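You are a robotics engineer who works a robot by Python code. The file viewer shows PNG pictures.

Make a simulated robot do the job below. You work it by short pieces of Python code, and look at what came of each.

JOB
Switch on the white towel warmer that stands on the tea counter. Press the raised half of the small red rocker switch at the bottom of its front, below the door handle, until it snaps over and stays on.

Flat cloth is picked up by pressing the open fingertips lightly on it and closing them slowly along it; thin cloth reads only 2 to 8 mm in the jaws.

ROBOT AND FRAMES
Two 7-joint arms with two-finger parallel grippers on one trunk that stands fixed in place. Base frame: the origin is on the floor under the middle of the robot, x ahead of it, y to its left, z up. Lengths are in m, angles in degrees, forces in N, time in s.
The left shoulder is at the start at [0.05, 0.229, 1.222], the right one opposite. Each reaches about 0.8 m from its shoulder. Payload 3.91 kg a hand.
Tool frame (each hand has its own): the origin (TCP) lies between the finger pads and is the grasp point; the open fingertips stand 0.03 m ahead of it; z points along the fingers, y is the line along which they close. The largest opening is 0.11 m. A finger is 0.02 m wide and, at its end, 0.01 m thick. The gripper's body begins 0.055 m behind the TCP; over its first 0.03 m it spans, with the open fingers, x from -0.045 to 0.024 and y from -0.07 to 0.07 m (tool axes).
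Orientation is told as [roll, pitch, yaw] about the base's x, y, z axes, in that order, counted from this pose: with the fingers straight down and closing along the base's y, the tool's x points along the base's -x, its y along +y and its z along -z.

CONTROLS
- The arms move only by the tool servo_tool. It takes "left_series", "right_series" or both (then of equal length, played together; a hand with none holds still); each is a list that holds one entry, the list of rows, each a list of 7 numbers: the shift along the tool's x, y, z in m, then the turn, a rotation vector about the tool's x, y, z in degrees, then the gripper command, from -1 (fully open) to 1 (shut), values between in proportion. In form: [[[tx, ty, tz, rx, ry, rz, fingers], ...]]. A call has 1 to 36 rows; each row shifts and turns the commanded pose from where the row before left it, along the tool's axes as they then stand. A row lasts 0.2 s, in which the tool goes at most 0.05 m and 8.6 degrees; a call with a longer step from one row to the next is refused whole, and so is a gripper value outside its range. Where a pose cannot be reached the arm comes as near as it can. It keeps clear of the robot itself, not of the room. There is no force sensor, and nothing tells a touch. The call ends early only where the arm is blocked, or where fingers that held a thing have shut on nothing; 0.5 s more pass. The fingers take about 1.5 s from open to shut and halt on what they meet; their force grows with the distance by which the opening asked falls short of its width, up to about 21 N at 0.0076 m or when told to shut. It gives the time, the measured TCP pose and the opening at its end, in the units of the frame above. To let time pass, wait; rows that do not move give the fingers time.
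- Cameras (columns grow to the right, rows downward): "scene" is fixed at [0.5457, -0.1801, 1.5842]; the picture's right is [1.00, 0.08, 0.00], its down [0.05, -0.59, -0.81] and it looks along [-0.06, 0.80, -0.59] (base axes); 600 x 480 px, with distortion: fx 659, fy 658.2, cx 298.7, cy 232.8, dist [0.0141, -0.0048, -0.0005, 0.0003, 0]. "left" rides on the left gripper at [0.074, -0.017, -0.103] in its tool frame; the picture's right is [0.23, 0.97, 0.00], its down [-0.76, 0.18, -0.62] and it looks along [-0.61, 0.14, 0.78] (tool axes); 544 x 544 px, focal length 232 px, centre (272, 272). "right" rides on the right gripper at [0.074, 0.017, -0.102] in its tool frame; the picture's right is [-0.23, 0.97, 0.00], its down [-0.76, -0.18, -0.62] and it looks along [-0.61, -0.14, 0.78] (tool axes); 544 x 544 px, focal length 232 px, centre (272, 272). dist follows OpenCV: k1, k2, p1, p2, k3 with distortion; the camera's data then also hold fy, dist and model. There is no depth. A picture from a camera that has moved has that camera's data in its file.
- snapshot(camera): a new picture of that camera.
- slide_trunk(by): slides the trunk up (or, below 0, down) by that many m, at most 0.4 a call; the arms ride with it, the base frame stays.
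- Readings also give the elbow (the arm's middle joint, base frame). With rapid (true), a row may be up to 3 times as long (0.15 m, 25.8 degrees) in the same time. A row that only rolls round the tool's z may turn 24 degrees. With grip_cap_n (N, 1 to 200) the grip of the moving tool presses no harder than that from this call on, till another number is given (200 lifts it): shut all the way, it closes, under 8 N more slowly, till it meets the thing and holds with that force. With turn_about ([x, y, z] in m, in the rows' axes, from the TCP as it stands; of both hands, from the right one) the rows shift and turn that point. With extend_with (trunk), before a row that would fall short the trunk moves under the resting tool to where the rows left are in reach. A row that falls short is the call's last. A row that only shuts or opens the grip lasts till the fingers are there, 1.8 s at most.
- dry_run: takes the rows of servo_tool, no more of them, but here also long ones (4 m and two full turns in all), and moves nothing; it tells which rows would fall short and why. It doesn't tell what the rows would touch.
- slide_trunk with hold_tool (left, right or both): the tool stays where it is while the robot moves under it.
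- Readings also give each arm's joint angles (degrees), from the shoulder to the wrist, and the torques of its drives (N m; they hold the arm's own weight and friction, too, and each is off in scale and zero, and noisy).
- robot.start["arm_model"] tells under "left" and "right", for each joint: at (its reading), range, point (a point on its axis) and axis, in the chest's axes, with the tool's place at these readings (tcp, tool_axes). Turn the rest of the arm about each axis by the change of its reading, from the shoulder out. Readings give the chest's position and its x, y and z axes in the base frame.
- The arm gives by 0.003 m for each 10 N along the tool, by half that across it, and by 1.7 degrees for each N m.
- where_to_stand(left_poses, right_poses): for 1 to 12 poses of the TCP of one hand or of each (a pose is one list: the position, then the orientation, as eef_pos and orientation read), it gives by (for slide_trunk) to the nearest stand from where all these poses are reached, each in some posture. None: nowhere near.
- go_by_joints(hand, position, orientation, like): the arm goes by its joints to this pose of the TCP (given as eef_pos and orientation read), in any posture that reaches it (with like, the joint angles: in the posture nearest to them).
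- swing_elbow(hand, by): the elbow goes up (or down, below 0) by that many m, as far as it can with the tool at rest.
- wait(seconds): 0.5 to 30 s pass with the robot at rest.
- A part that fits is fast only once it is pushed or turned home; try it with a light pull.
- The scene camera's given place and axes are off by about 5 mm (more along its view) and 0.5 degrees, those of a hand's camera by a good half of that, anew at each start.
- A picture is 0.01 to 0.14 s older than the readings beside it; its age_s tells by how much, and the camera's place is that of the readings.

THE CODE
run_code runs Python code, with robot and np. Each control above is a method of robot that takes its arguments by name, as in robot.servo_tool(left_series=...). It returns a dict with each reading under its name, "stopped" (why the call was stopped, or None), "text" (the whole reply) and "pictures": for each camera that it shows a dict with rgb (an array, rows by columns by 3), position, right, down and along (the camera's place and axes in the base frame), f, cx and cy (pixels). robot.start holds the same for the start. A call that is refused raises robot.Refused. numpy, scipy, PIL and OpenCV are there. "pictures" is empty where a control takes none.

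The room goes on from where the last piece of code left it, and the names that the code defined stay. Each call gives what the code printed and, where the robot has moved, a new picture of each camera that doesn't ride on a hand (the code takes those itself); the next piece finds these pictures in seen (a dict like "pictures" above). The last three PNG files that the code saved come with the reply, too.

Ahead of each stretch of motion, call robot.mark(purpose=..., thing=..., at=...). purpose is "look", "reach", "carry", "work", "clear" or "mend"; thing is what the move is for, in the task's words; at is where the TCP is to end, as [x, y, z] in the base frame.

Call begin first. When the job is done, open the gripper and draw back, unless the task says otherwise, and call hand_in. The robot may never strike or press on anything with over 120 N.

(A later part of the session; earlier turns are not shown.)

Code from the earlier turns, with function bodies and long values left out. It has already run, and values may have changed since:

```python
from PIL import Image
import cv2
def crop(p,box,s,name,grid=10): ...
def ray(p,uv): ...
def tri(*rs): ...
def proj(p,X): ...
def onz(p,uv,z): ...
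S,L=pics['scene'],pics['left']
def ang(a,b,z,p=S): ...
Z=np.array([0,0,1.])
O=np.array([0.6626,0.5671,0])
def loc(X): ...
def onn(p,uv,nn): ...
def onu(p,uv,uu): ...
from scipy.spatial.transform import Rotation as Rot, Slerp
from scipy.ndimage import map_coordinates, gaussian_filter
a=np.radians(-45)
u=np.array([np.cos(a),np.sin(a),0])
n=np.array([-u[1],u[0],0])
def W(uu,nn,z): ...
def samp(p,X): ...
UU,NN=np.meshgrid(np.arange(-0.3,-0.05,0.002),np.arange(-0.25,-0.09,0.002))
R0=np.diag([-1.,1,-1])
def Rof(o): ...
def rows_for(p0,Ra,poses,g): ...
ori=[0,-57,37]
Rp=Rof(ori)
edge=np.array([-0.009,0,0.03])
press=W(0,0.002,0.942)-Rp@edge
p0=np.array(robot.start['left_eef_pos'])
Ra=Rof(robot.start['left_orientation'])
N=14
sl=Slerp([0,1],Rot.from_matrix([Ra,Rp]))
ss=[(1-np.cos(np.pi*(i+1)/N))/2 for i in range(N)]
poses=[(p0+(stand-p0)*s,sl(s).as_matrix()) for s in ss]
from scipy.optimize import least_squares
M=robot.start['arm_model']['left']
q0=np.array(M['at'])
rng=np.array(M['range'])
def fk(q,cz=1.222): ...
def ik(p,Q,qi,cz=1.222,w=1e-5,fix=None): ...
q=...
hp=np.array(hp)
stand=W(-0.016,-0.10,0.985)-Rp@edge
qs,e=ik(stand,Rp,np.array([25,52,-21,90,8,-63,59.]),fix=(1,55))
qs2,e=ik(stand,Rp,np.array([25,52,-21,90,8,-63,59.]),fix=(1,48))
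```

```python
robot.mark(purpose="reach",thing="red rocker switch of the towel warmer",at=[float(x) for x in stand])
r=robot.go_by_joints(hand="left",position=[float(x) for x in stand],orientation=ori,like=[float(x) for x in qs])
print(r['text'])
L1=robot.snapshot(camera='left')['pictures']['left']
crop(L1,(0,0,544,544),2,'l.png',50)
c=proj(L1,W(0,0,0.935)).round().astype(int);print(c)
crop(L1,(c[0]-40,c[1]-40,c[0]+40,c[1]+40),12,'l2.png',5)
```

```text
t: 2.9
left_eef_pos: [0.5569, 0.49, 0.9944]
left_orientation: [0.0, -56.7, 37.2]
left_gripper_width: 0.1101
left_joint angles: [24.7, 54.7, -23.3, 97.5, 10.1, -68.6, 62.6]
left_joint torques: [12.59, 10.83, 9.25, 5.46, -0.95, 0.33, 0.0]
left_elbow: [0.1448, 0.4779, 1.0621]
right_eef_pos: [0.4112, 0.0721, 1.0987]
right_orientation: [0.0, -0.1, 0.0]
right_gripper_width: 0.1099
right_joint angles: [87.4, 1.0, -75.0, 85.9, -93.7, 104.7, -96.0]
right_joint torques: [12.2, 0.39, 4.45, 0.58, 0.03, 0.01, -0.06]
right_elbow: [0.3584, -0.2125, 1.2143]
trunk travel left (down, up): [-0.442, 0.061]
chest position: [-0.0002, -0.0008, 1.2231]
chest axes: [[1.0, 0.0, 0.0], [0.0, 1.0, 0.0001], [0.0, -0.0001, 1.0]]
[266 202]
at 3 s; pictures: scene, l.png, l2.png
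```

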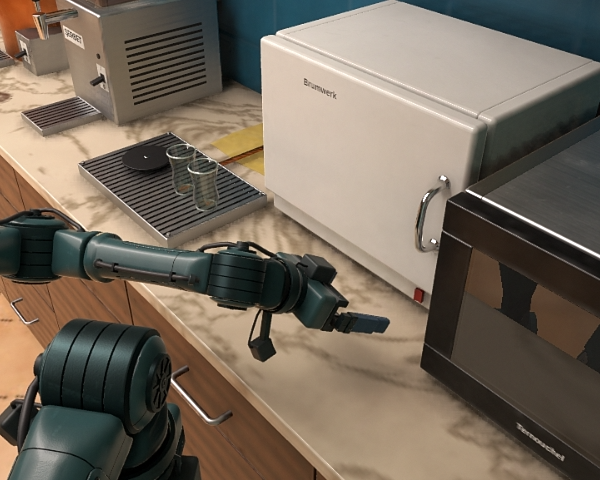

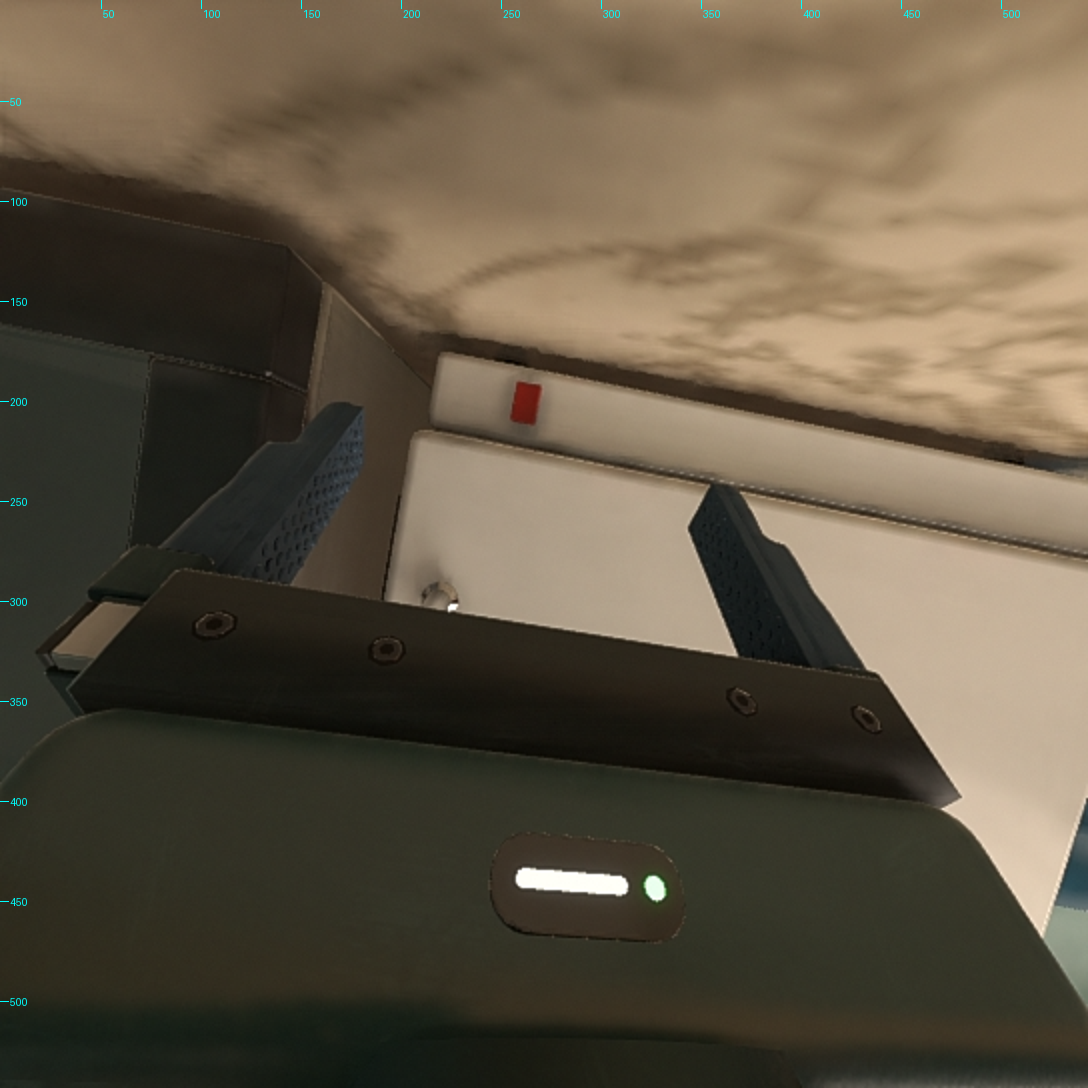

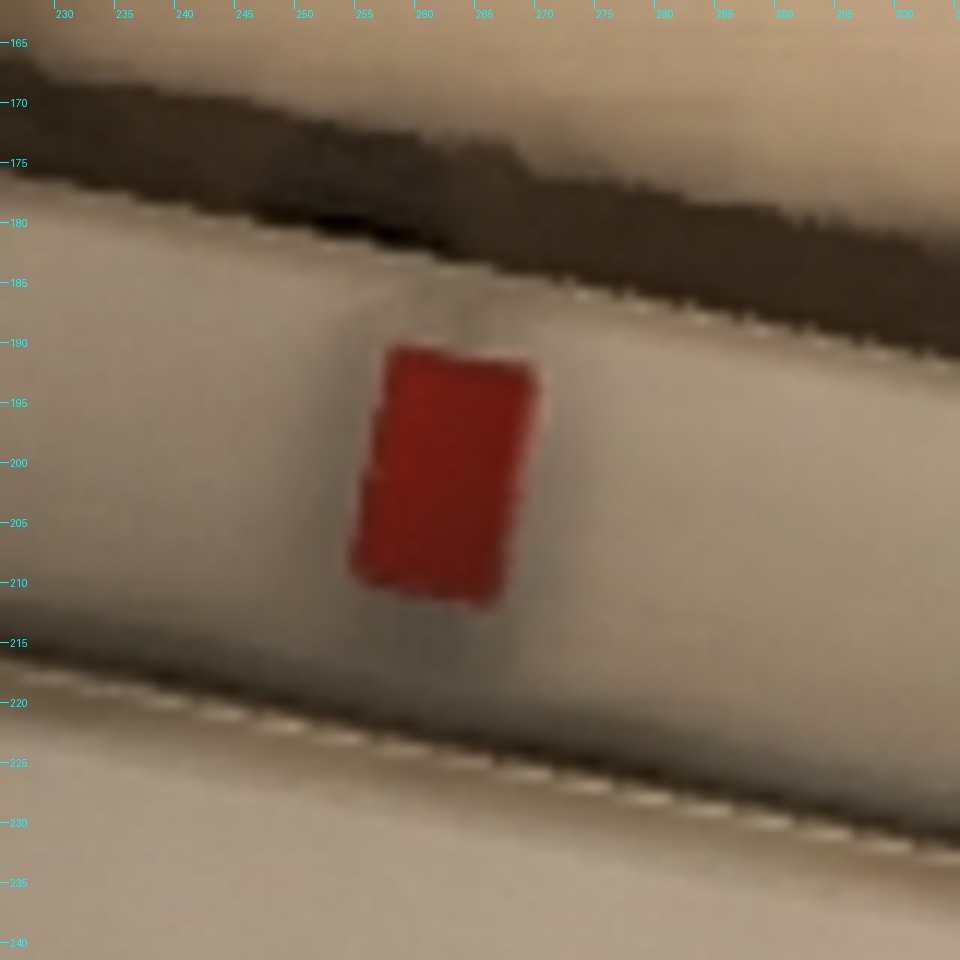

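```python
def avg(cam,k=12):
    ps=[robot.snapshot(camera=cam)['pictures'][cam] for _ in range(k)]
    p=dict(ps[-1]); p['flt']=np.mean([x['rgb'].astype(float) for x in ps],0); p['rgb']=p['flt'].round().astype(np.uint8); return p
S1=avg('scene',6); L1=avg('left',6)
def zoom(p,box,s,name,gain=1.0,mode=Image.NEAREST):
    a_=np.clip(p['rgb'][box[1]:box[3],box[0]:box[2]].astype(float)*gain,0,255).astype(np.uint8)
    Image.fromarray(a_).resize((a_.shape[1]*s,a_.shape[0]*s),mode).save(name)
zoom(S1,(405,281,433,309),32,'a.png',1.4)
zoom(S1,(405,281,433,309),32,'b.png',1.4,Image.LANCZOS)
zoom(L1,(244,182,282,220),24,'c.png',1.6)
np.set_printoptions(linewidth=200)
print(np.arange(411,427));print(S1['rgb'][285:305,411:427,0]);print(S1['rgb'][285:305,411:427,1])
c0=proj(S1,W(0,0,.935))
for nm,d in [('u',u),('n',n),('z',Z)]: print(nm,proj(S1,W(0,0,.935)+0.01*d)-c0)
print(loc(L1['position']))
for a_,b in [((413.2,299.3),(270.3,191.8)),((420.5,302.7),(258,190)),((415.3,288.5),(267,212.2)),((421.7,292),(254.6,210))]:
    X,e=tri(ray(S1,a_),ray(L1,b)); print(loc(X),e)
```

```text
[411 412 413 414 415 416 417 418 419 420 421 422 423 424 425 426]
[[150 146 143 142 143 147 160 170 178 176 178 178 178 178 179 179]
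 [152 148 145 144 137 134 152 156 166 175 177 177 177 177 178 179]
 [154 151 148 148 140 101 100 123 137 157 172 176 178 178 178 179]
 [156 154 152 150 119  51  47  68  82 126 158 164 176 179 179 178]
 [159 156 158 138  96  79  77  68  61  69  88 126 159 174 180 180]
 [157 156 164 136  93  92  98  98  92  65  51  60  89 142 166 179]
 [158 158 166 128  91  97 102 104 107 104  67  52  40  72 120 158]
 [160 161 169 123  92 102 105 108 109 110 108  60  36  57  85 119]
 [162 164 171 122  94 103 107 109 110 112 108  56  39  65  90  96]
 [165 170 173 121  97 106 108 109 112 112 105  50  46  74  93  98]
 [167 174 165 110 101 108 110 112 114 113 101  47  47  75  92 101]
 [171 178 166 109 104 110 112 114 115 114  94  50  56  87  96 101]
 [154 182 160 101 106 111 114 115 116 115  87  50  61  94  99 106]
 [108 149 145  97 105 109 113 115 116 114  78  51  64  96 100 108]
 [ 79  94 102  89 100 100 106 112 116 112  70  52  73 100 103 111]
 [ 85  82  83 105 146 122 106 104 110 108  62  52  79 105 107 115]
 [ 86  80  80  81  86 152 184 139 105  99  57  63 104 114 115 116]
 [ 99  81  76  78  76  79 111 150 136  92  72 121 126 118 120 120]
 [108  93  81  79  80  78  78  94 130 124 132 138 130 122 125 126]
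 [115 106  92  88  90  80  80  78  82 100 137 141 130 128 132 131]]
[[133 129 127 125 126 130 144 154 163 162 163 162 163 164 164 164]
 [136 132 128 127 120 115 133 138 149 159 162 162 162 162 164 164]
 [137 134 130 129 120  79  76 100 116 138 155 161 162 163 164 164]
 [140 136 133 127  91  19  15  36  53 100 136 146 159 164 165 164]
 [142 138 136 107  56  35  32  23  19  32  57 100 139 157 165 165]
 [140 138 139  99  44  36  40  40  36  15   8  26  63 124 150 164]
 [141 139 140  87  36  33  35  37  40  43  14  10  11  52 104 143]
 [144 142 142  79  33  35  35  36  37  42  49  17   8  40  70 105]
 [146 145 142  76  34  34  36  36  36  41  48  15  15  49  77  83]
 [148 148 141  71  34  36  36  36  37  40  46  10  24  60  81  86]
 [149 151 129  56  34  36  36  37  38  41  43  10  26  61  79  89]
 [153 154 126  51  35  36  36  37  38  42  38  15  36  72  84  88]
 [136 156 118  41  34  36  37  37  39  45  33  17  41  80  86  93]
 [ 90 124 104  38  36  36  37  37  39  45  27  20  44  81  88  95]
 [ 64  73  68  41  41  35  36  37  40  45  22  24  55  85  90  97]
 [ 71  65  61  74 106  75  49  37  39  45  18  24  61  90  93 100]
 [ 72  66  65  64  63 123 145  88  45  42  17  38  86  98 100 102]
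 [ 84  68  64  65  61  61  87 116  91  48  38  98 109 102 106 105]
 [ 93  79  68  66  67  64  61  72 101  94 107 118 113 106 109 110]
 [ 99  91  78  74  76  67  66  62  64  80 119 124 114 111 115 115]]
u [5.1651 3.431 ]
n [ 4.4791 -2.8905]
z [ 0.7191 -5.1063]
[-0.019  -0.2582  0.9881]
[-0.0026 -0.0042  0.9241] [0.0002, 0.0002]
[ 0.0105 -0.0027  0.9247] [0.0004, 0.0004]
[-0.0027 -0.003   0.9453] [0.0007, 0.0007]
[ 0.0102 -0.0034  0.9462] [0.0002, 0.0002]
at 3 s; pictures: a.png, b.png, c.png
```

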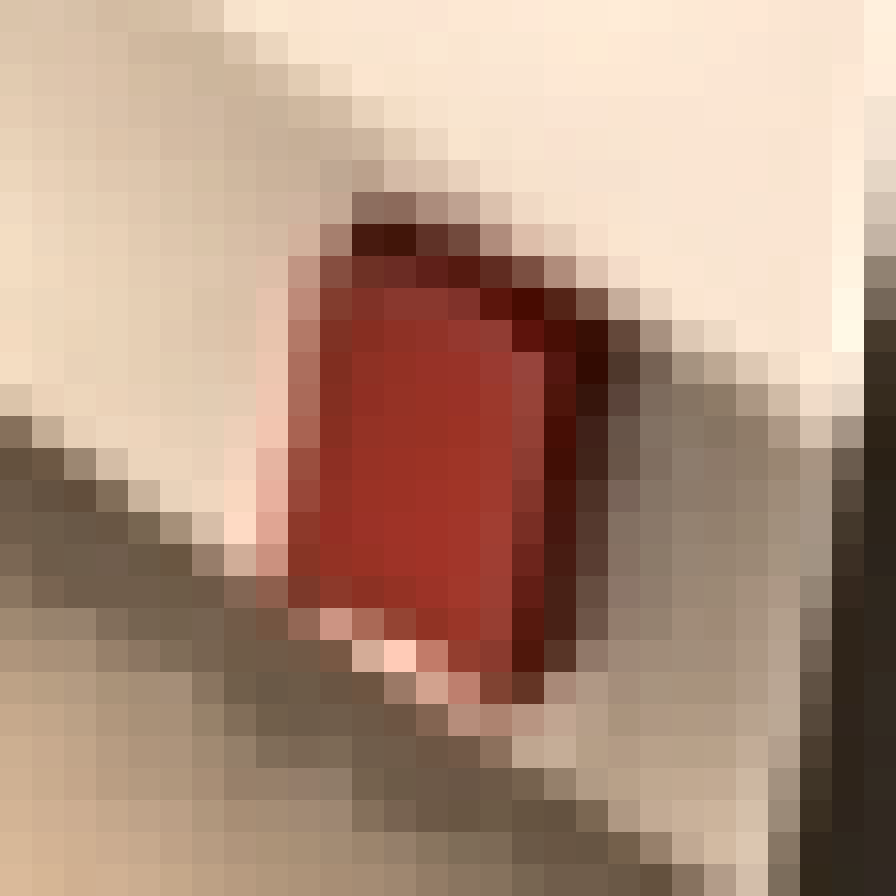

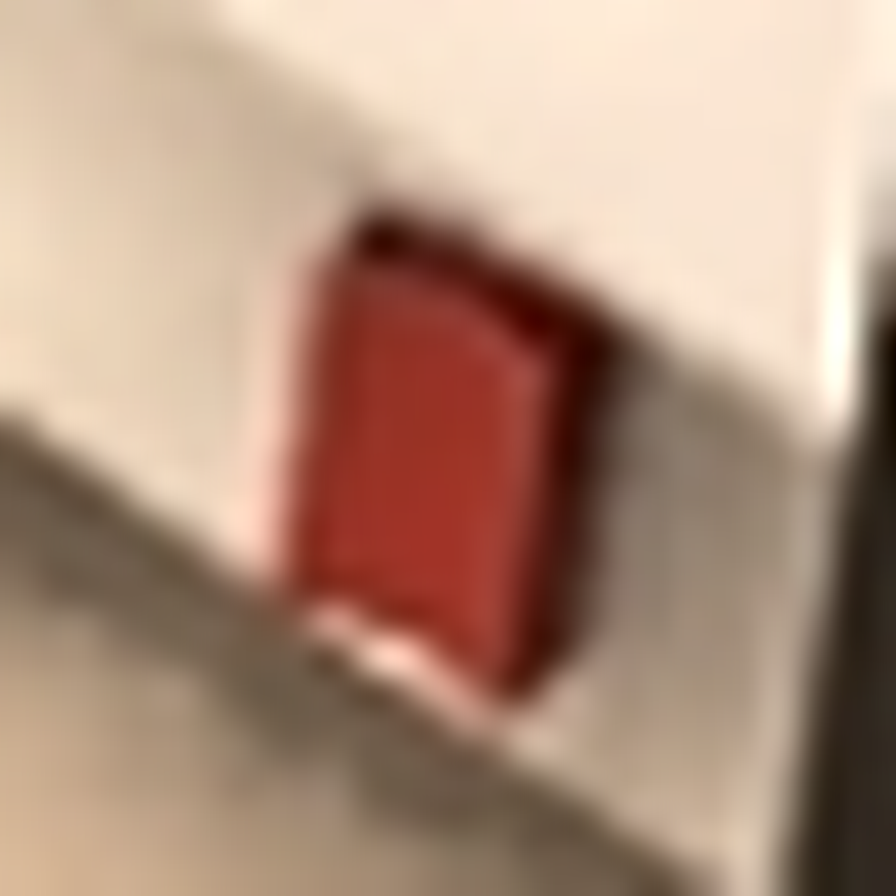

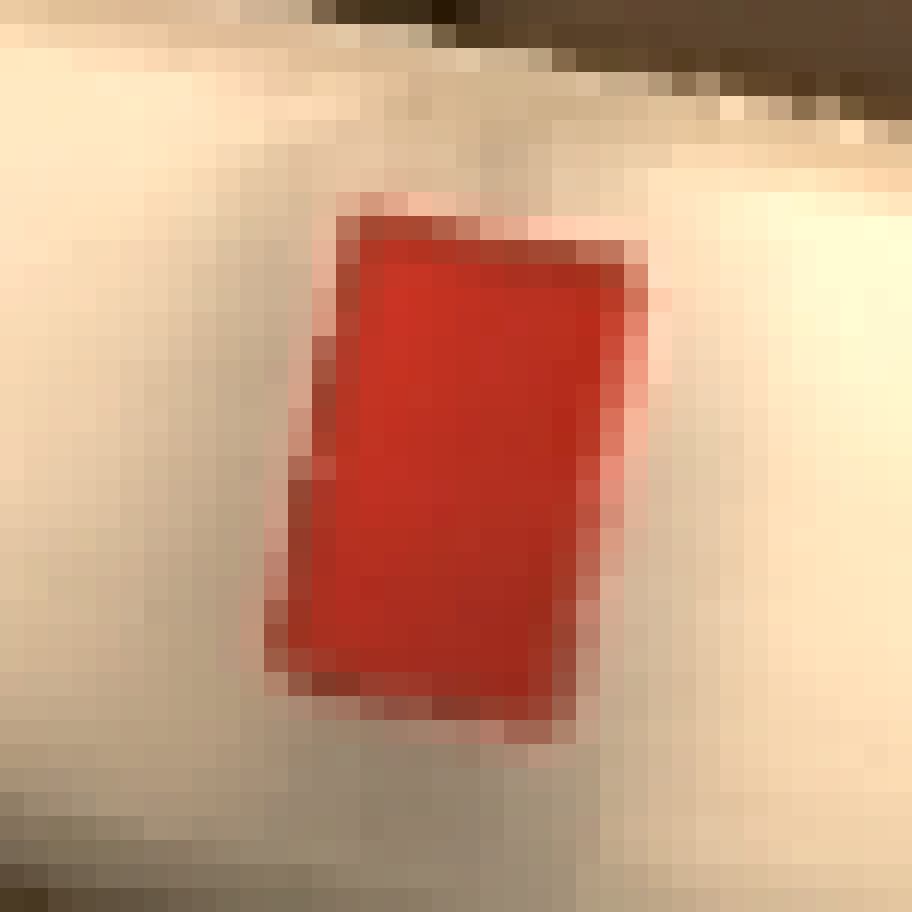

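```python
Y=lambda p:p['flt']@np.array([.299,.587,.114])
print(np.arange(251,275))
for y in range(186,216): print(y,Y(L1)[y,251:275].round().astype(int))
print(np.arange(410,428))
for y in range(285,307): print(y,Y(S1)[y,410:428].round().astype(int))
c0=proj(L1,W(0.004,-0.003,.935))
for nm,d in [('u',u),('n',n),('z',Z)]: print(nm,proj(L1,W(0.004,-0.003,.935)+0.01*d)-c0)
zoom(L,(275,300,305,325),30,'a.png',1.3)
Rr=robot.snapshot(camera='right')['pictures']['right']; print(proj(Rr,W(0,0,.935)))
```

```text
[251 252 253 254 255 256 257 258 259 260 261 262 263 264 265 266 267 268 269 270 271 272 273 274]
186 [148 147 143 143 140 141 138 135 127 119 113 119 117 116 116 113 113 115 117 119 123 124 118 140]
187 [147 146 144 143 138 134 131 126 126 122 120 120 118 112 113 114 121 121 122 124 126 128 126 130]
188 [145 143 139 135 129 125 126 128 128 124 122 123 117 111 114 119 125 126 128 132 132 139 140 139]
189 [142 139 134 129 127 124 125 127 125 121 119 121 120 114 116 120 129 128 132 138 145 146 146 147]
190 [140 138 132 126 124 120 122 116 105 114 126 125 119 113 114 120 129 130 134 137 144 147 149 153]
191 [136 133 128 123 121 120 123  84  62  62  62  74  89 109 116 131 136 138 140 140 143 145 149 153]
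192 [132 130 124 119 116 118 120  73  57  57  54  55  56  59  57  61  62  81  86 119 143 143 146 150]
193 [131 125 121 116 114 114 117  62  58  60  59  57  55  54  52  52  50  51  58  98 147 144 145 148]
194 [129 125 120 116 114 113 108  59  58  59  58  57  57  56  55  55  54  53  59  88 137 141 144 146]
195 [126 121 117 114 111 112 105  62  58  59  59  57  56  55  56  55  55  53  65  99 144 139 141 144]
196 [124 119 115 112 109 111  76  57  59  59  58  57  56  56  55  55  54  53  69 108 142 136 139 143]
197 [121 116 112 110 106 109  66  58  59  58  57  57  55  56  55  54  53  53  75 112 138 134 138 140]
198 [120 117 112 109 109 109  57  57  58  57  57  56  55  54  54  53  53  56  79 116 130 133 136 139]
199 [119 115 112 110 109 101  56  57  57  56  56  55  54  54  54  53  51  58  88 123 127 130 134 137]
200 [117 114 110 108 109  97  58  55  57  56  56  55  54  54  53  53  51  59  93 124 125 128 132 134]
201 [114 112 108 105 107  77  67  57  57  56  55  54  54  53  53  53  51  66 104 122 123 127 130 134]
202 [113 111 107 106 105  58  54  55  56  56  55  55  53  54  53  53  53  72 104 120 122 126 129 132]
203 [113 108 104 103 105  55  54  55  55  54  54  53  53  53  52  52  53  69 101 119 122 126 129 134]
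204 [110 107 104 102 101  53  52  55  54  54  54  53  53  51  51  50  53  75 107 117 121 125 129 133]
205 [108 105 102 101  92  53  52  53  54  53  53  52  51  52  51  49  55  77 108 117 121 124 128 132]
206 [106 103 101 100  87  54  52  53  51  52  51  51  50  50  50  48  55  83 115 119 122 125 127 133]
207 [106 103 100 100  71  51  52  52  52  51  51  51  49  49  49  48  59  93 114 118 121 125 130 135]
208 [105 102 100 100  61  51  51  52  51  51  50  50  50  49  48  50  57  90 113 116 120 123 129 134]
209 [104 103 100  99  68  58  54  50  50  50  49  49  49  49  48  51  60  95 112 117 120 123 128 133]
210 [103 101 100  98  89  65  49  48  55  55  53  49  48  47  46  52  62  96 111 114 118 121 127 132]
211 [103 102 100  96  95  90  83  80  68  61  62  51  51  54  52  57  70 104 110 113 118 122 127 131]
212 [102 101 100  96  93  90  86  85  83  83  85  86  83  86  74  73  88 104 110 115 120 123 127 132]
213 [101 100  97  94  92  87  86  87  83  83  82  83  82  87  91  98  99 101 108 114 118 122 126 130]
214 [ 98  96  95  93  92  88  86  86  83  83  83  85  84  88  93  95  97  99 110 113 118 121 126 130]
215 [ 95  94  92  90  88  86  85  85  81  82  82  83  84  87  91  93  96 100 109 113 118 120 124 126]
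[410 411 412 413 414 415 416 417 418 419 420 421 422 423 424 425 426 427]
285 [138 136 132 130 128 129 134 147 157 165 164 166 165 166 166 167 167 167]
286 [141 138 135 131 130 123 119 137 142 152 162 165 165 165 165 167 167 167]
287 [142 140 137 134 133 124  84  82 106 121 142 158 164 165 165 167 167 167]
288 [145 142 140 137 132  98  28  23  45  60 106 141 150 162 167 167 166 167]
289 [147 145 142 141 115  67  47  45  36  31  42  65 107 143 161 167 168 167]
290 [148 143 141 145 109  57  52  57  56  52  29  20  35  70 128 153 167 168]
291 [147 144 143 146  98  51  51  54  56  59  61  30  22  19  57 107 146 158]
292 [148 147 146 148  91  49  54  55  57  58  62  66  29  16  44  74 107 123]
293 [150 149 149 149  88  51  54  56  57  57  61  65  26  22  53  79  86  90]
294 [152 151 153 149  84  51  56  56  57  58  61  63  21  30  63  83  88  85]
295 [155 153 156 138  71  53  56  57  58  59  61  60  20  32  64  82  91  90]
296 [153 157 159 137  67  55  57  58  59  60  63  54  25  41  76  86  91  91]
297 [106 140 162 129  58  55  58  59  59  61  65  48  26  46  83  88  95  94]
298 [ 64  94 130 115  55  55  57  59  59  61  65  41  28  49  84  90  97  98]
299 [ 68  67  78  77  54  57  53  55  59  62  64  35  31  59  88  93 100 100]
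300 [ 72  74  69  66  82 117  88  65  56  59  63  30  31  66  93  96 103 102]
301 [ 80  74  68  68  67  68 130 155 101  62  58  28  44  91 101 103 105 105]
302 [105  87  70  66  68  64  65  93 124 103  60  47 104 112 105 108 108 108]
303 [106  96  81  70  69  69  67  65  77 108 101 113 123 116 109 112 113 113]
304 [110 102  93  81  76  78  70  69  65  68  84 122 127 117 114 118 118 119]
305 [111 106  95  95  93  91  73  67  67  65  67  73  95 114 118 123 124 125]
306 [118 111 105 104 102 100  83  74  67  64  67  63  61  76 112 125 130 132]
u [-9.1254 -1.7697]
n [0.4475 2.0181]
z [-1.7139  9.2878]
[642.2779 269.8329]
at 3 s; pictures: a.png
```

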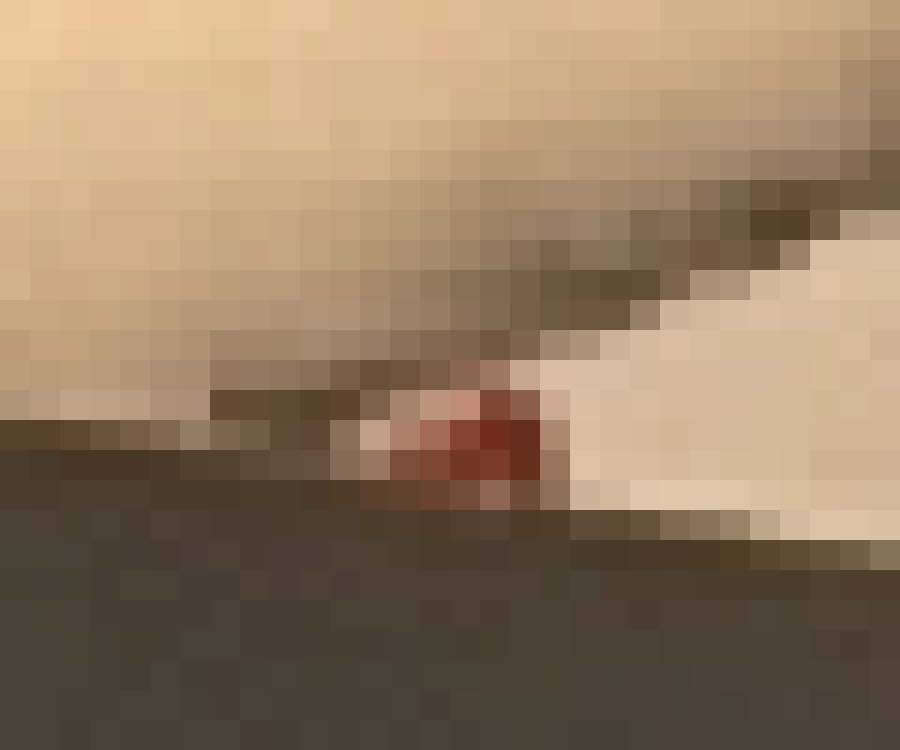

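```python
print('mw',loc(tri(ray(S,(420.3,366)),ray(L1,(143.5,122.5)))[0]))
p0=np.array(r['left_eef_pos']);Ra=Rof(r['left_orientation'])
ori2=[0,-56,46];Rq=Rof(ori2)
pre=W(-0.008,-0.042,0.970)-Rq@edge
def path(p0,Ra,p1,Rb,N):
    sl=Slerp([0,1],Rot.from_matrix([Ra,Rb]))
    return [(p0+(p1-p0)*s,sl(s).as_matrix()) for s in [(1-np.cos(np.pi*(i+1)/N))/2 for i in range(N)]]
ps=path(p0,Ra,pre,Rq,8)
pr=W(-0.008,0.0,0.937)-Rq@edge
d=robot.dry_run(left_series=rows_for(p0,Ra,ps+[(pr,Rq)],1));print(d['text'])
if 'short' not in d['text']:
    robot.mark(purpose="reach",thing="red rocker switch of the towel warmer",at=[float(x) for x in pre])
    r=robot.servo_tool(left_series=rows_for(p0,Ra,ps,1));print(r['text'])
    L2=avg('left',6);S2=avg('scene',6)
    crop(L2,(0,0,544,544),2,'l.png',50)
    c=proj(L2,W(0.004,0,0.94)).round().astype(int);print(c)
    crop(L2,(c[0]-35,c[1]-30,c[0]+55,c[1]+60),11,'l2.png',5)
```

```text
mw [ 0.0873 -0.0901  0.9158]
every row is in reach
t: 4.7
left_eef_pos: [0.607, 0.5208, 0.9791]
left_orientation: [0.5, -56.3, 45.5]
left_gripper_width: 0.0001
left_joint angles: [36.7, 44.5, -26.6, 77.6, 3.4, -67.5, 61.3]
left_joint torques: [14.87, 9.13, 8.14, 7.08, -0.84, 0.44, -0.07]
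left_elbow: [0.1994, 0.4406, 1.0497]
right_eef_pos: [0.4112, 0.072, 1.0987]
right_orientation: [0.0, -0.1, 0.0]
right_gripper_width: 0.1099
right_joint angles: [87.5, 1.0, -75.0, 85.9, -93.7, 104.7, -96.0]
right_joint torques: [12.23, 0.05, 4.36, 0.71, 0.07, -0.03, -0.06]
right_elbow: [0.3584, -0.2125, 1.2143]
left joints allow a turn about the tool's z of: [270.0, -200.0]
trunk travel left (down, up): [-0.442, 0.061]
chest position: [-0.0002, -0.0008, 1.2231]
chest axes: [[1.0, 0.0, -0.0001], [0.0, 1.0, 0.0001], [0.0001, -0.0001, 1.0]]
[255 212]
at 5 s; pictures: scene, l.png, l2.png
```

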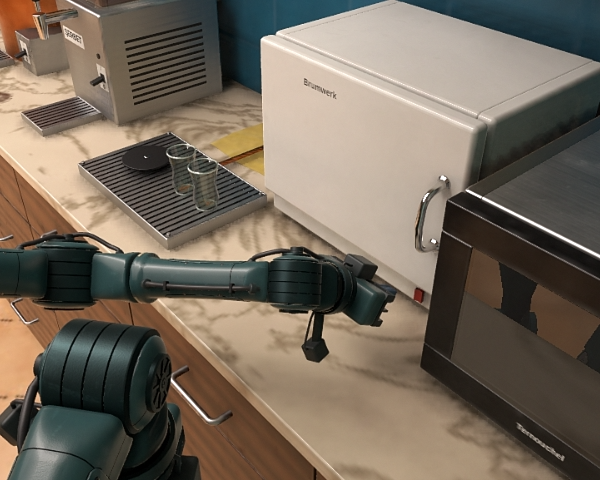

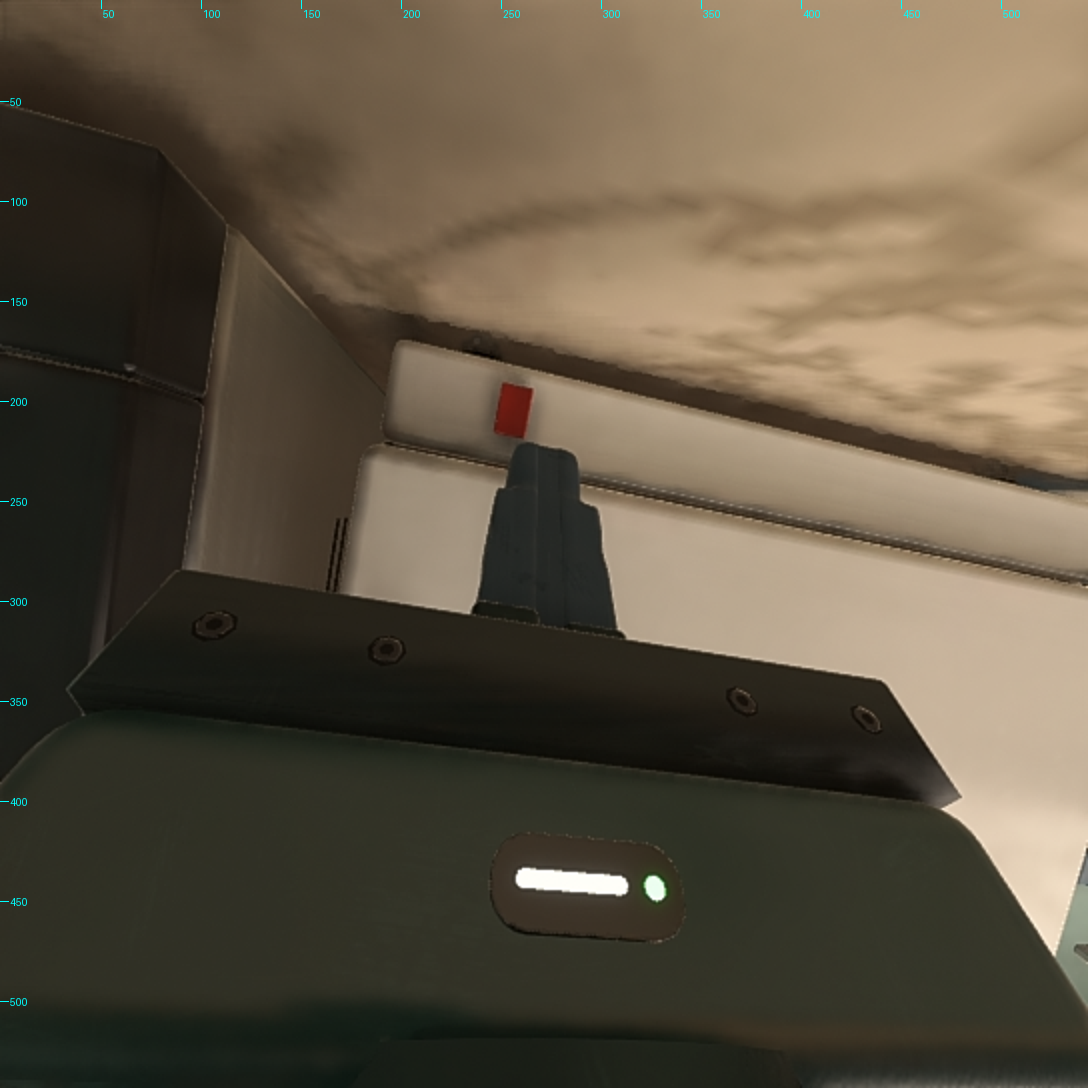

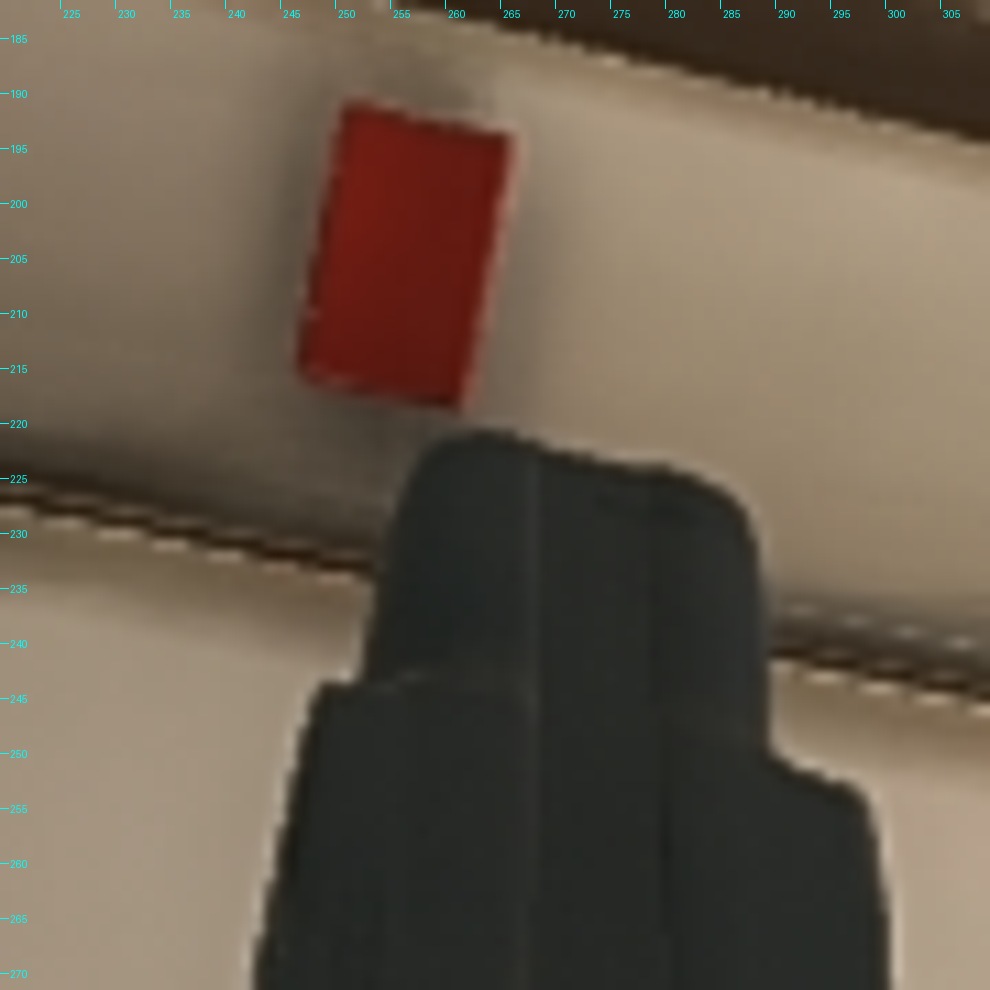

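```python
print('   ',np.arange(243,269))
for y in range(187,222): print(y,Y(L2)[y,243:269].round().astype(int))
for zz in (.924,.946):
  c0=proj(L2,W(0.004,-0.003,zz))
  for nm,d in [('u',u),('n',n),('z',Z)]: print(zz,nm,proj(L2,W(0.004,-0.003,zz)+0.01*d)-c0)
print(loc(L2['position']))
a_=L2['flt'][184:226,236:278,0]; a_=np.clip((a_-75)/(125-75),0,1)*255
Image.fromarray(cv2.applyColorMap(a_.astype(np.uint8),cv2.COLORMAP_TURBO)[...,::-1]).resize((924,924),Image.NEAREST).save('a.png')
# rectified on the front plane
def rect(p,nn,name,gain=1.5):
    UU,ZZ=np.meshgrid(np.arange(-0.02,0.028,0.00005),np.arange(0.958,0.910,-0.00005))
    X=O+UU[...,None]*u+nn*n+ZZ[...,None]*Z; uv=proj(p,X.reshape(-1,3))
    im=np.stack([map_coordinates(p['flt'][...,k],[uv[1],uv[0]],order=3).reshape(UU.shape) for k in range(3)],-1)
    Image.fromarray(np.clip(im*gain,0,255).astype(np.uint8)).save(name)
rect(L2,-0.003,'b.png');rect(S2,-0.003,'c.png',1.3)
```

```text
[243 244 245 246 247 248 249 250 251 252 253 254 255 256 257 258 259 260 261 262 263 264 265 266 267 268]
187 [122 120 116 114 112 112 107 108 106 104 101 101 102 101  99 100 102 104 110 118 120 120 124 124 123 122]
188 [119 116 113 110 110 107 104 103 104 103 102  98  98  98  95  97 100 105 112 113 117 121 128 135 134 131]
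189 [117 115 111 107 106 103 100 100 103 102  99  94  93  94  95  94  97 101 106 115 119 125 135 138 139 137]
190 [116 113 109 107 103 100  95  97  99 101  98  94  94  93  92  91  93  95  97 105 121 125 138 140 143 145]
191 [114 111 108 104 101  97  95  98  75  68  73  90 102  95  92  89  92  93  95 102 116 119 135 139 140 143]
192 [114 111 107 102  97  94  94  89  49  47  50  51  51  60  84  85  95  99 102 114 123 121 135 139 138 140]
193 [111 109 106 100  97  94  94  87  50  50  51  50  48  49  50  47  47  61  59  77  98 123 132 143 139 136]
194 [111 107 103  98  94  92  92  68  47  51  52  51  51  50  48  46  45  46  44  46  48  52  57 103 138 134]
195 [109 105 100  94  91  89  90  66  49  51  52  52  51  49  49  49  48  47  47  46  45  42  46  98 139 134]
196 [108 104  98  92  89  88  88  63  49  52  51  52  51  50  49  48  48  48  47  48  47  44  51 101 135 130]
197 [106 102  96  88  87  85  85  66  53  53  52  51  50  49  49  48  48  47  47  47  47  44  57 111 132 128]
198 [105 101  94  87  85  84  78  49  52  53  52  51  50  49  49  49  48  47  47  47  47  42  59 121 127 127]
199 [105 100  91  85  84  84  70  49  52  52  52  51  50  50  49  48  47  47  46  47  46  43  73 126 123 123]
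200 [103  98  91  85  82  84  61  49  52  52  52  50  50  50  49  48  47  46  46  46  45  48  94 131 121 121]
201 [101  97  88  82  81  82  48  51  53  52  51  50  49  48  49  48  47  46  46  47  45  51  99 121 116 117]
202 [100  94  86  83  82  83  43  51  53  52  51  50  50  48  48  47  46  47  47  47  45  53  97 114 115 117]
203 [ 99  93  85  82  82  77  43  51  52  51  50  50  49  48  48  47  46  47  48  48  44  57 110 111 112 115]
204 [ 97  92  85  81  80  74  47  50  51  50  50  48  48  48  47  47  47  47  46  47  44  61 111 110 112 115]
205 [ 95  91  84  80  79  58  46  50  50  50  49  48  47  47  47  47  47  47  47  46  47  76 116 109 111 114]
206 [ 93  88  82  79  78  48  46  48  50  49  48  47  47  46  46  46  46  46  47  45  49  88 108 107 110 113]
207 [ 93  87  81  78  79  44  48  49  50  49  48  47  47  46  46  46  46  46  47  45  51  93 106 108 110 113]
208 [ 91  86  82  81  86  44  48  49  49  48  48  47  47  46  47  46  46  46  45  45  56 102 105 107 109 111]
209 [ 89  85  82  80  73  44  47  48  48  47  47  46  46  46  46  46  46  46  45  44  60 104 103 106 109 111]
210 [ 87  84  80  78  67  63  48  47  47  47  47  46  46  45  46  46  45  46  45  44  71 108 104 107 109 112]
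211 [ 86  83  81  80  54  46  46  47  46  46  45  45  45  45  45  45  45  45  44  47  80 106 104 108 109 111]
212 [ 86  83  81  82  48  43  46  46  45  46  45  45  44  44  44  45  45  45  43  47  76  99 102 106 108 111]
213 [ 86  83  82  83  45  43  45  45  45  45  44  43  43  43  44  44  45  45  42  51  85  98 101 104 108 111]
214 [ 86  84  81  77  40  43  45  43  44  44  43  43  43  42  43  43  43  43  42  55  90  98 101 104 107 110]
215 [ 85  83  81  73  49  55  51  44  43  43  43  43  43  42  42  43  43  42  41  62  90  96 101 104 105 111]
216 [ 87  86  83  80  64  52  55  62  56  49  44  42  41  41  41  42  43  42  42  79  98  97 101 104 106 111]
217 [ 86  85  81  79  75  69  63  60  54  45  44  46  47  45  44  43  44  41  43  83  96  96 100 103 106 111]
218 [ 82  82  79  77  76  72  68  65  62  61  59  58  56  52  46  39  36  31  49  91  95  98  99 103 106 111]
219 [ 84  82  79  76  75  73  69  67  63  62  59  57  60  65  65  63  66  63  62  89  93  97 101 103 106 112]
220 [ 84  82  80  77  75  74  70  69  67  65  63  61  63  64  65  63  67  70  75  82  89 100 103 106 108 113]
221 [ 81  81  78  76  72  73  70  69  67  66  63  60  63  63  62  60  65  59  57  54  45  47  58  63 102 107]
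0.924 u [-12.1486  -2.7674]
0.924 n [-0.997   2.8434]
0.924 z [-2.1831 12.2896]
0.946 u [-12.0877  -2.5235]
0.946 n [-0.7545  1.4994]
0.946 z [-2.1477 12.0898]
[ 0.012  -0.1973  0.9729]
at 5 s; pictures: a.png, b.png, c.png
```

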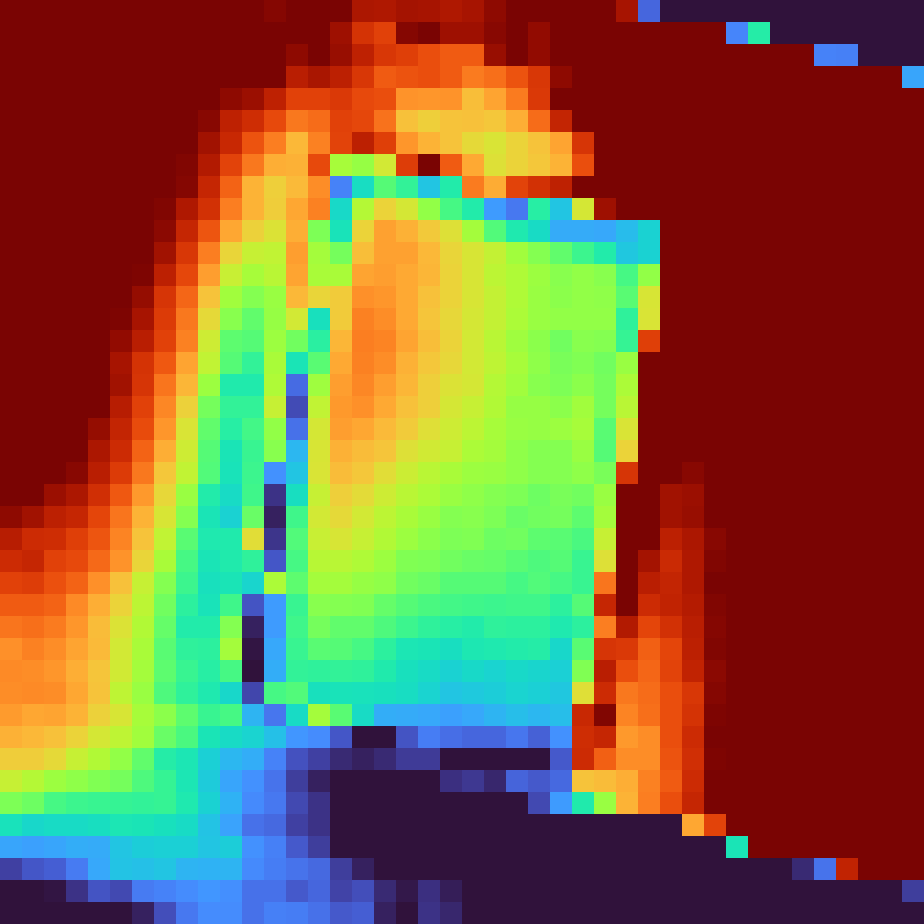

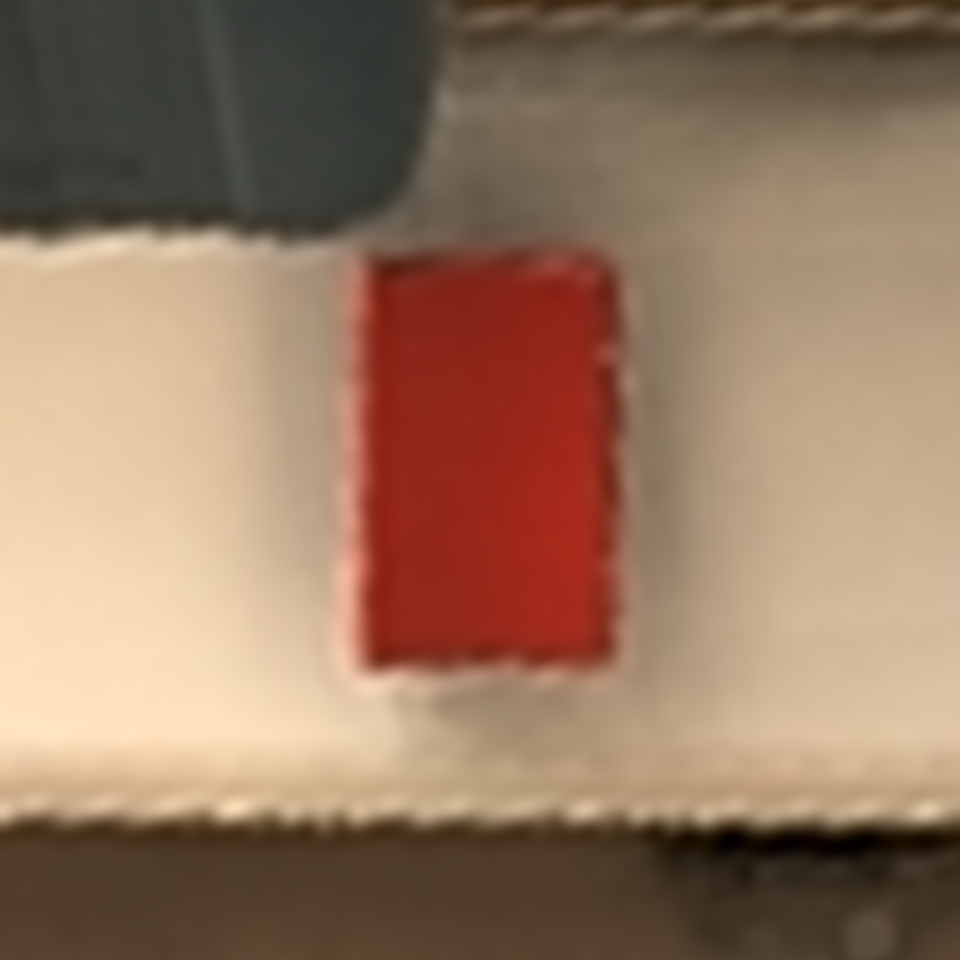

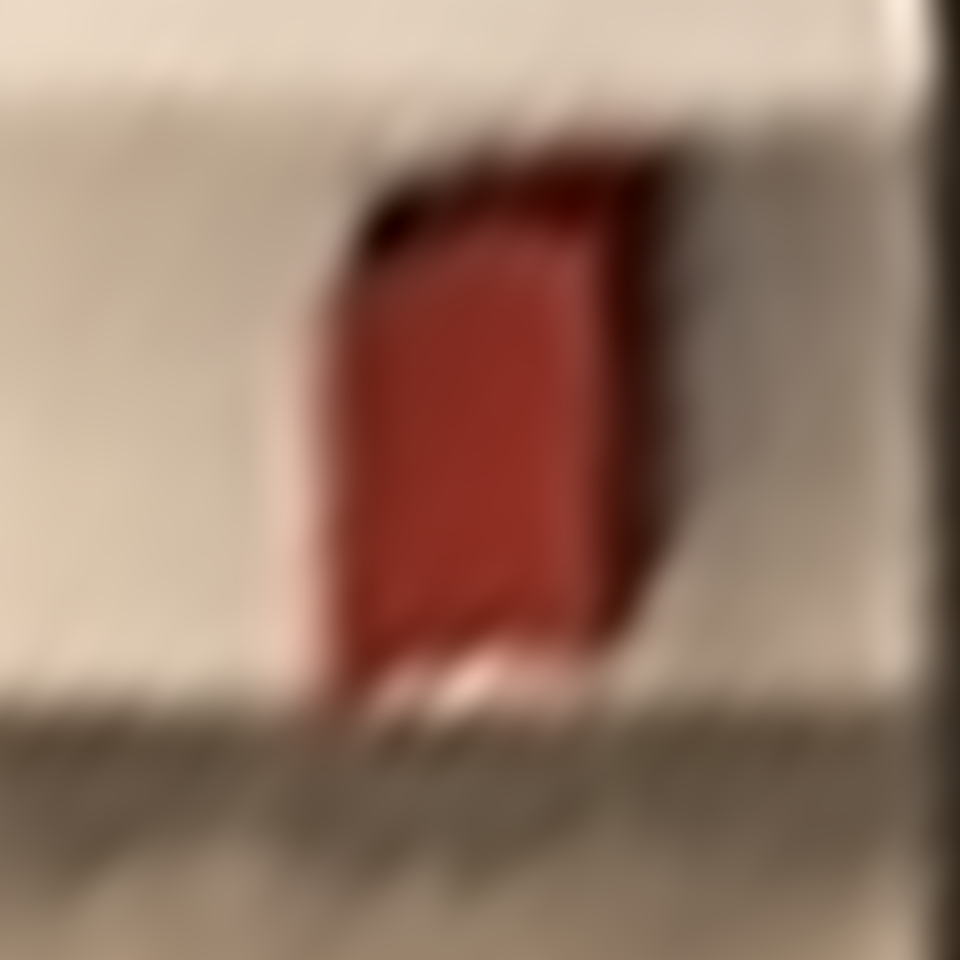

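```python
P=np.array(r['left_eef_pos']);Rc=Rof(r['left_orientation'])
print('edge now',loc(P+Rc@edge))
for t in [(0.01,0,0.03),(0.01,-0.01,0.02),(0.01,0.01,0.02)]: print(t,proj(L2,P+Rc@np.array(t)))
BL=dict(L=ray(L,(291.2,312.3)),S=ray(S2,(412.9,299.4)),L1=ray(L1,(270.4,191.9)),L2=ray(L2,(266.0,193.6)))
for ks in [('L','L2'),('S','L2'),('L','L1'),('S','L1'),('L1','L2'),('L','S','L1','L2')]:
    X,e=tri(*[BL[k] for k in ks]);print(ks,loc(X),e)
BR=dict(S=ray(S2,(420.4,302.5)),L1=ray(L1,(258,190.2)),L2=ray(L2,(250.6,190.7)))
for ks in [('S','L2'),('L1','L2')]:
    X,e=tri(*[BR[k] for k in ks]);print('BR',ks,loc(X),e)
# scene check on the start fingertips
P0=np.array(robot.start['left_eef_pos']);R_0=Rof(robot.start['left_orientation'])
for t in [(0.01,0.055,0.03),(-0.01,0.055,0.03),(0.01,-0.063,0.029),(-0.01,-0.063,0.029)]: print(t,proj(S,P0+R_0@np.array(t)))
P1=np.array([0.5569,0.49,0.9944]);R1=Rof([0,-56.7,37.2])
for t in [(0.01,-0.06,0.03),(-0.01,-0.06,0.03),(-0.01,-0.055,0.03)]: print(t,proj(S,P1+R1@np.array(t)))
crop(S1,(330,295,410,350),12,'a.png',5)
print([robot.snapshot(camera='left').get('left_joint torques') for _ in range(4)])
```

```text
edge now [-0.0071 -0.0421  0.9699]
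(0.01, 0, 0.03) [274.6586 224.8924]
(0.01, -0.01, 0.02) [258.068  229.3496]
(0.01, 0.01, 0.02) [291.2101 236.1565]
('L', 'L2') [-0.002  -0.0021  0.9241] [0.0001, 0.0001]
('S', 'L2') [-0.0017 -0.0058  0.9251] [0.0001, 0.0001]
('L', 'L1') [-0.0024 -0.0024  0.924 ] [0.0003, 0.0003]
('S', 'L1') [-0.0027 -0.0048  0.9243] [0.0002, 0.0002]
('L1', 'L2') [-0.0023  0.0035  0.9225] [0.0002, 0.0002]
('L', 'S', 'L1', 'L2') [-0.0025 -0.004   0.9245] [0.001, 0.0009, 0.0004, 0.0007]
BR ('S', 'L2') [ 0.0105 -0.0028  0.9251] [0.0005, 0.0005]
BR ('L1', 'L2') [ 0.0108 -0.0016  0.9244] [0.0, 0.0]
(0.01, 0.055, 0.03) [179.2053 183.2424]
(-0.01, 0.055, 0.03) [195.0184 183.8811]
(0.01, -0.063, 0.029) [155.296  238.9688]
(-0.01, -0.063, 0.029) [173.1489 239.7824]
(0.01, -0.06, 0.03) [384.3709 328.2132]
(-0.01, -0.06, 0.03) [391.9277 315.8237]
(-0.01, -0.055, 0.03) [389.508 313.611]
[None, None, None, None]
at 5 s; pictures: a.png
```

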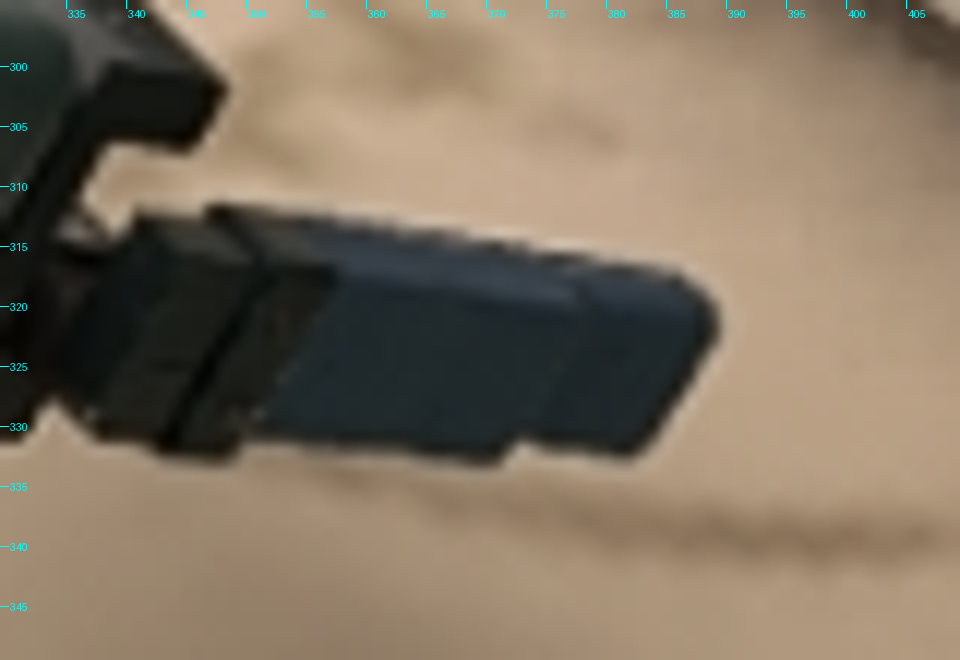

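```python
uc=-0.0077
wp=[(-0.0072,-0.0415,0.966),(-0.0074,-0.039,0.955),(uc,-0.033,0.944),(uc,-0.023,0.938),(uc,-0.014,0.9365),(uc,-0.010,0.9365)]
ps=[(W(*w)-Rq@edge,Rq) for w in wp]
robot.mark(purpose="reach",thing="raised half of the red rocker switch",at=[float(x) for x in ps[-1][0]])
r=robot.servo_tool(left_series=rows_for(P,Rc,ps,1))
def rep(r):
    P=np.array(r['left_eef_pos']);Rc=Rof(r['left_orientation'])
    print(r['stopped'],'edge',loc(P+Rc@edge),r['left_orientation'],r['left_joint torques'],r['left_elbow']);return P,Rc
P,Rc=rep(r)
L3=avg('left',4);S3=avg('scene',4)
crop(L3,(205,185,325,305),8,'l.png',5)
crop(S3,(375,260,445,330),13,'s.png',5)
```

```text
None edge [-0.0083 -0.0118  0.9372] [-0.2, -55.9, 45.9] [15.58, 9.04, 7.41, 7.39, -0.72, 0.36, -0.04] [0.2174, 0.4259, 1.0458]
at 6 s; pictures: scene, l.png, s.png
```

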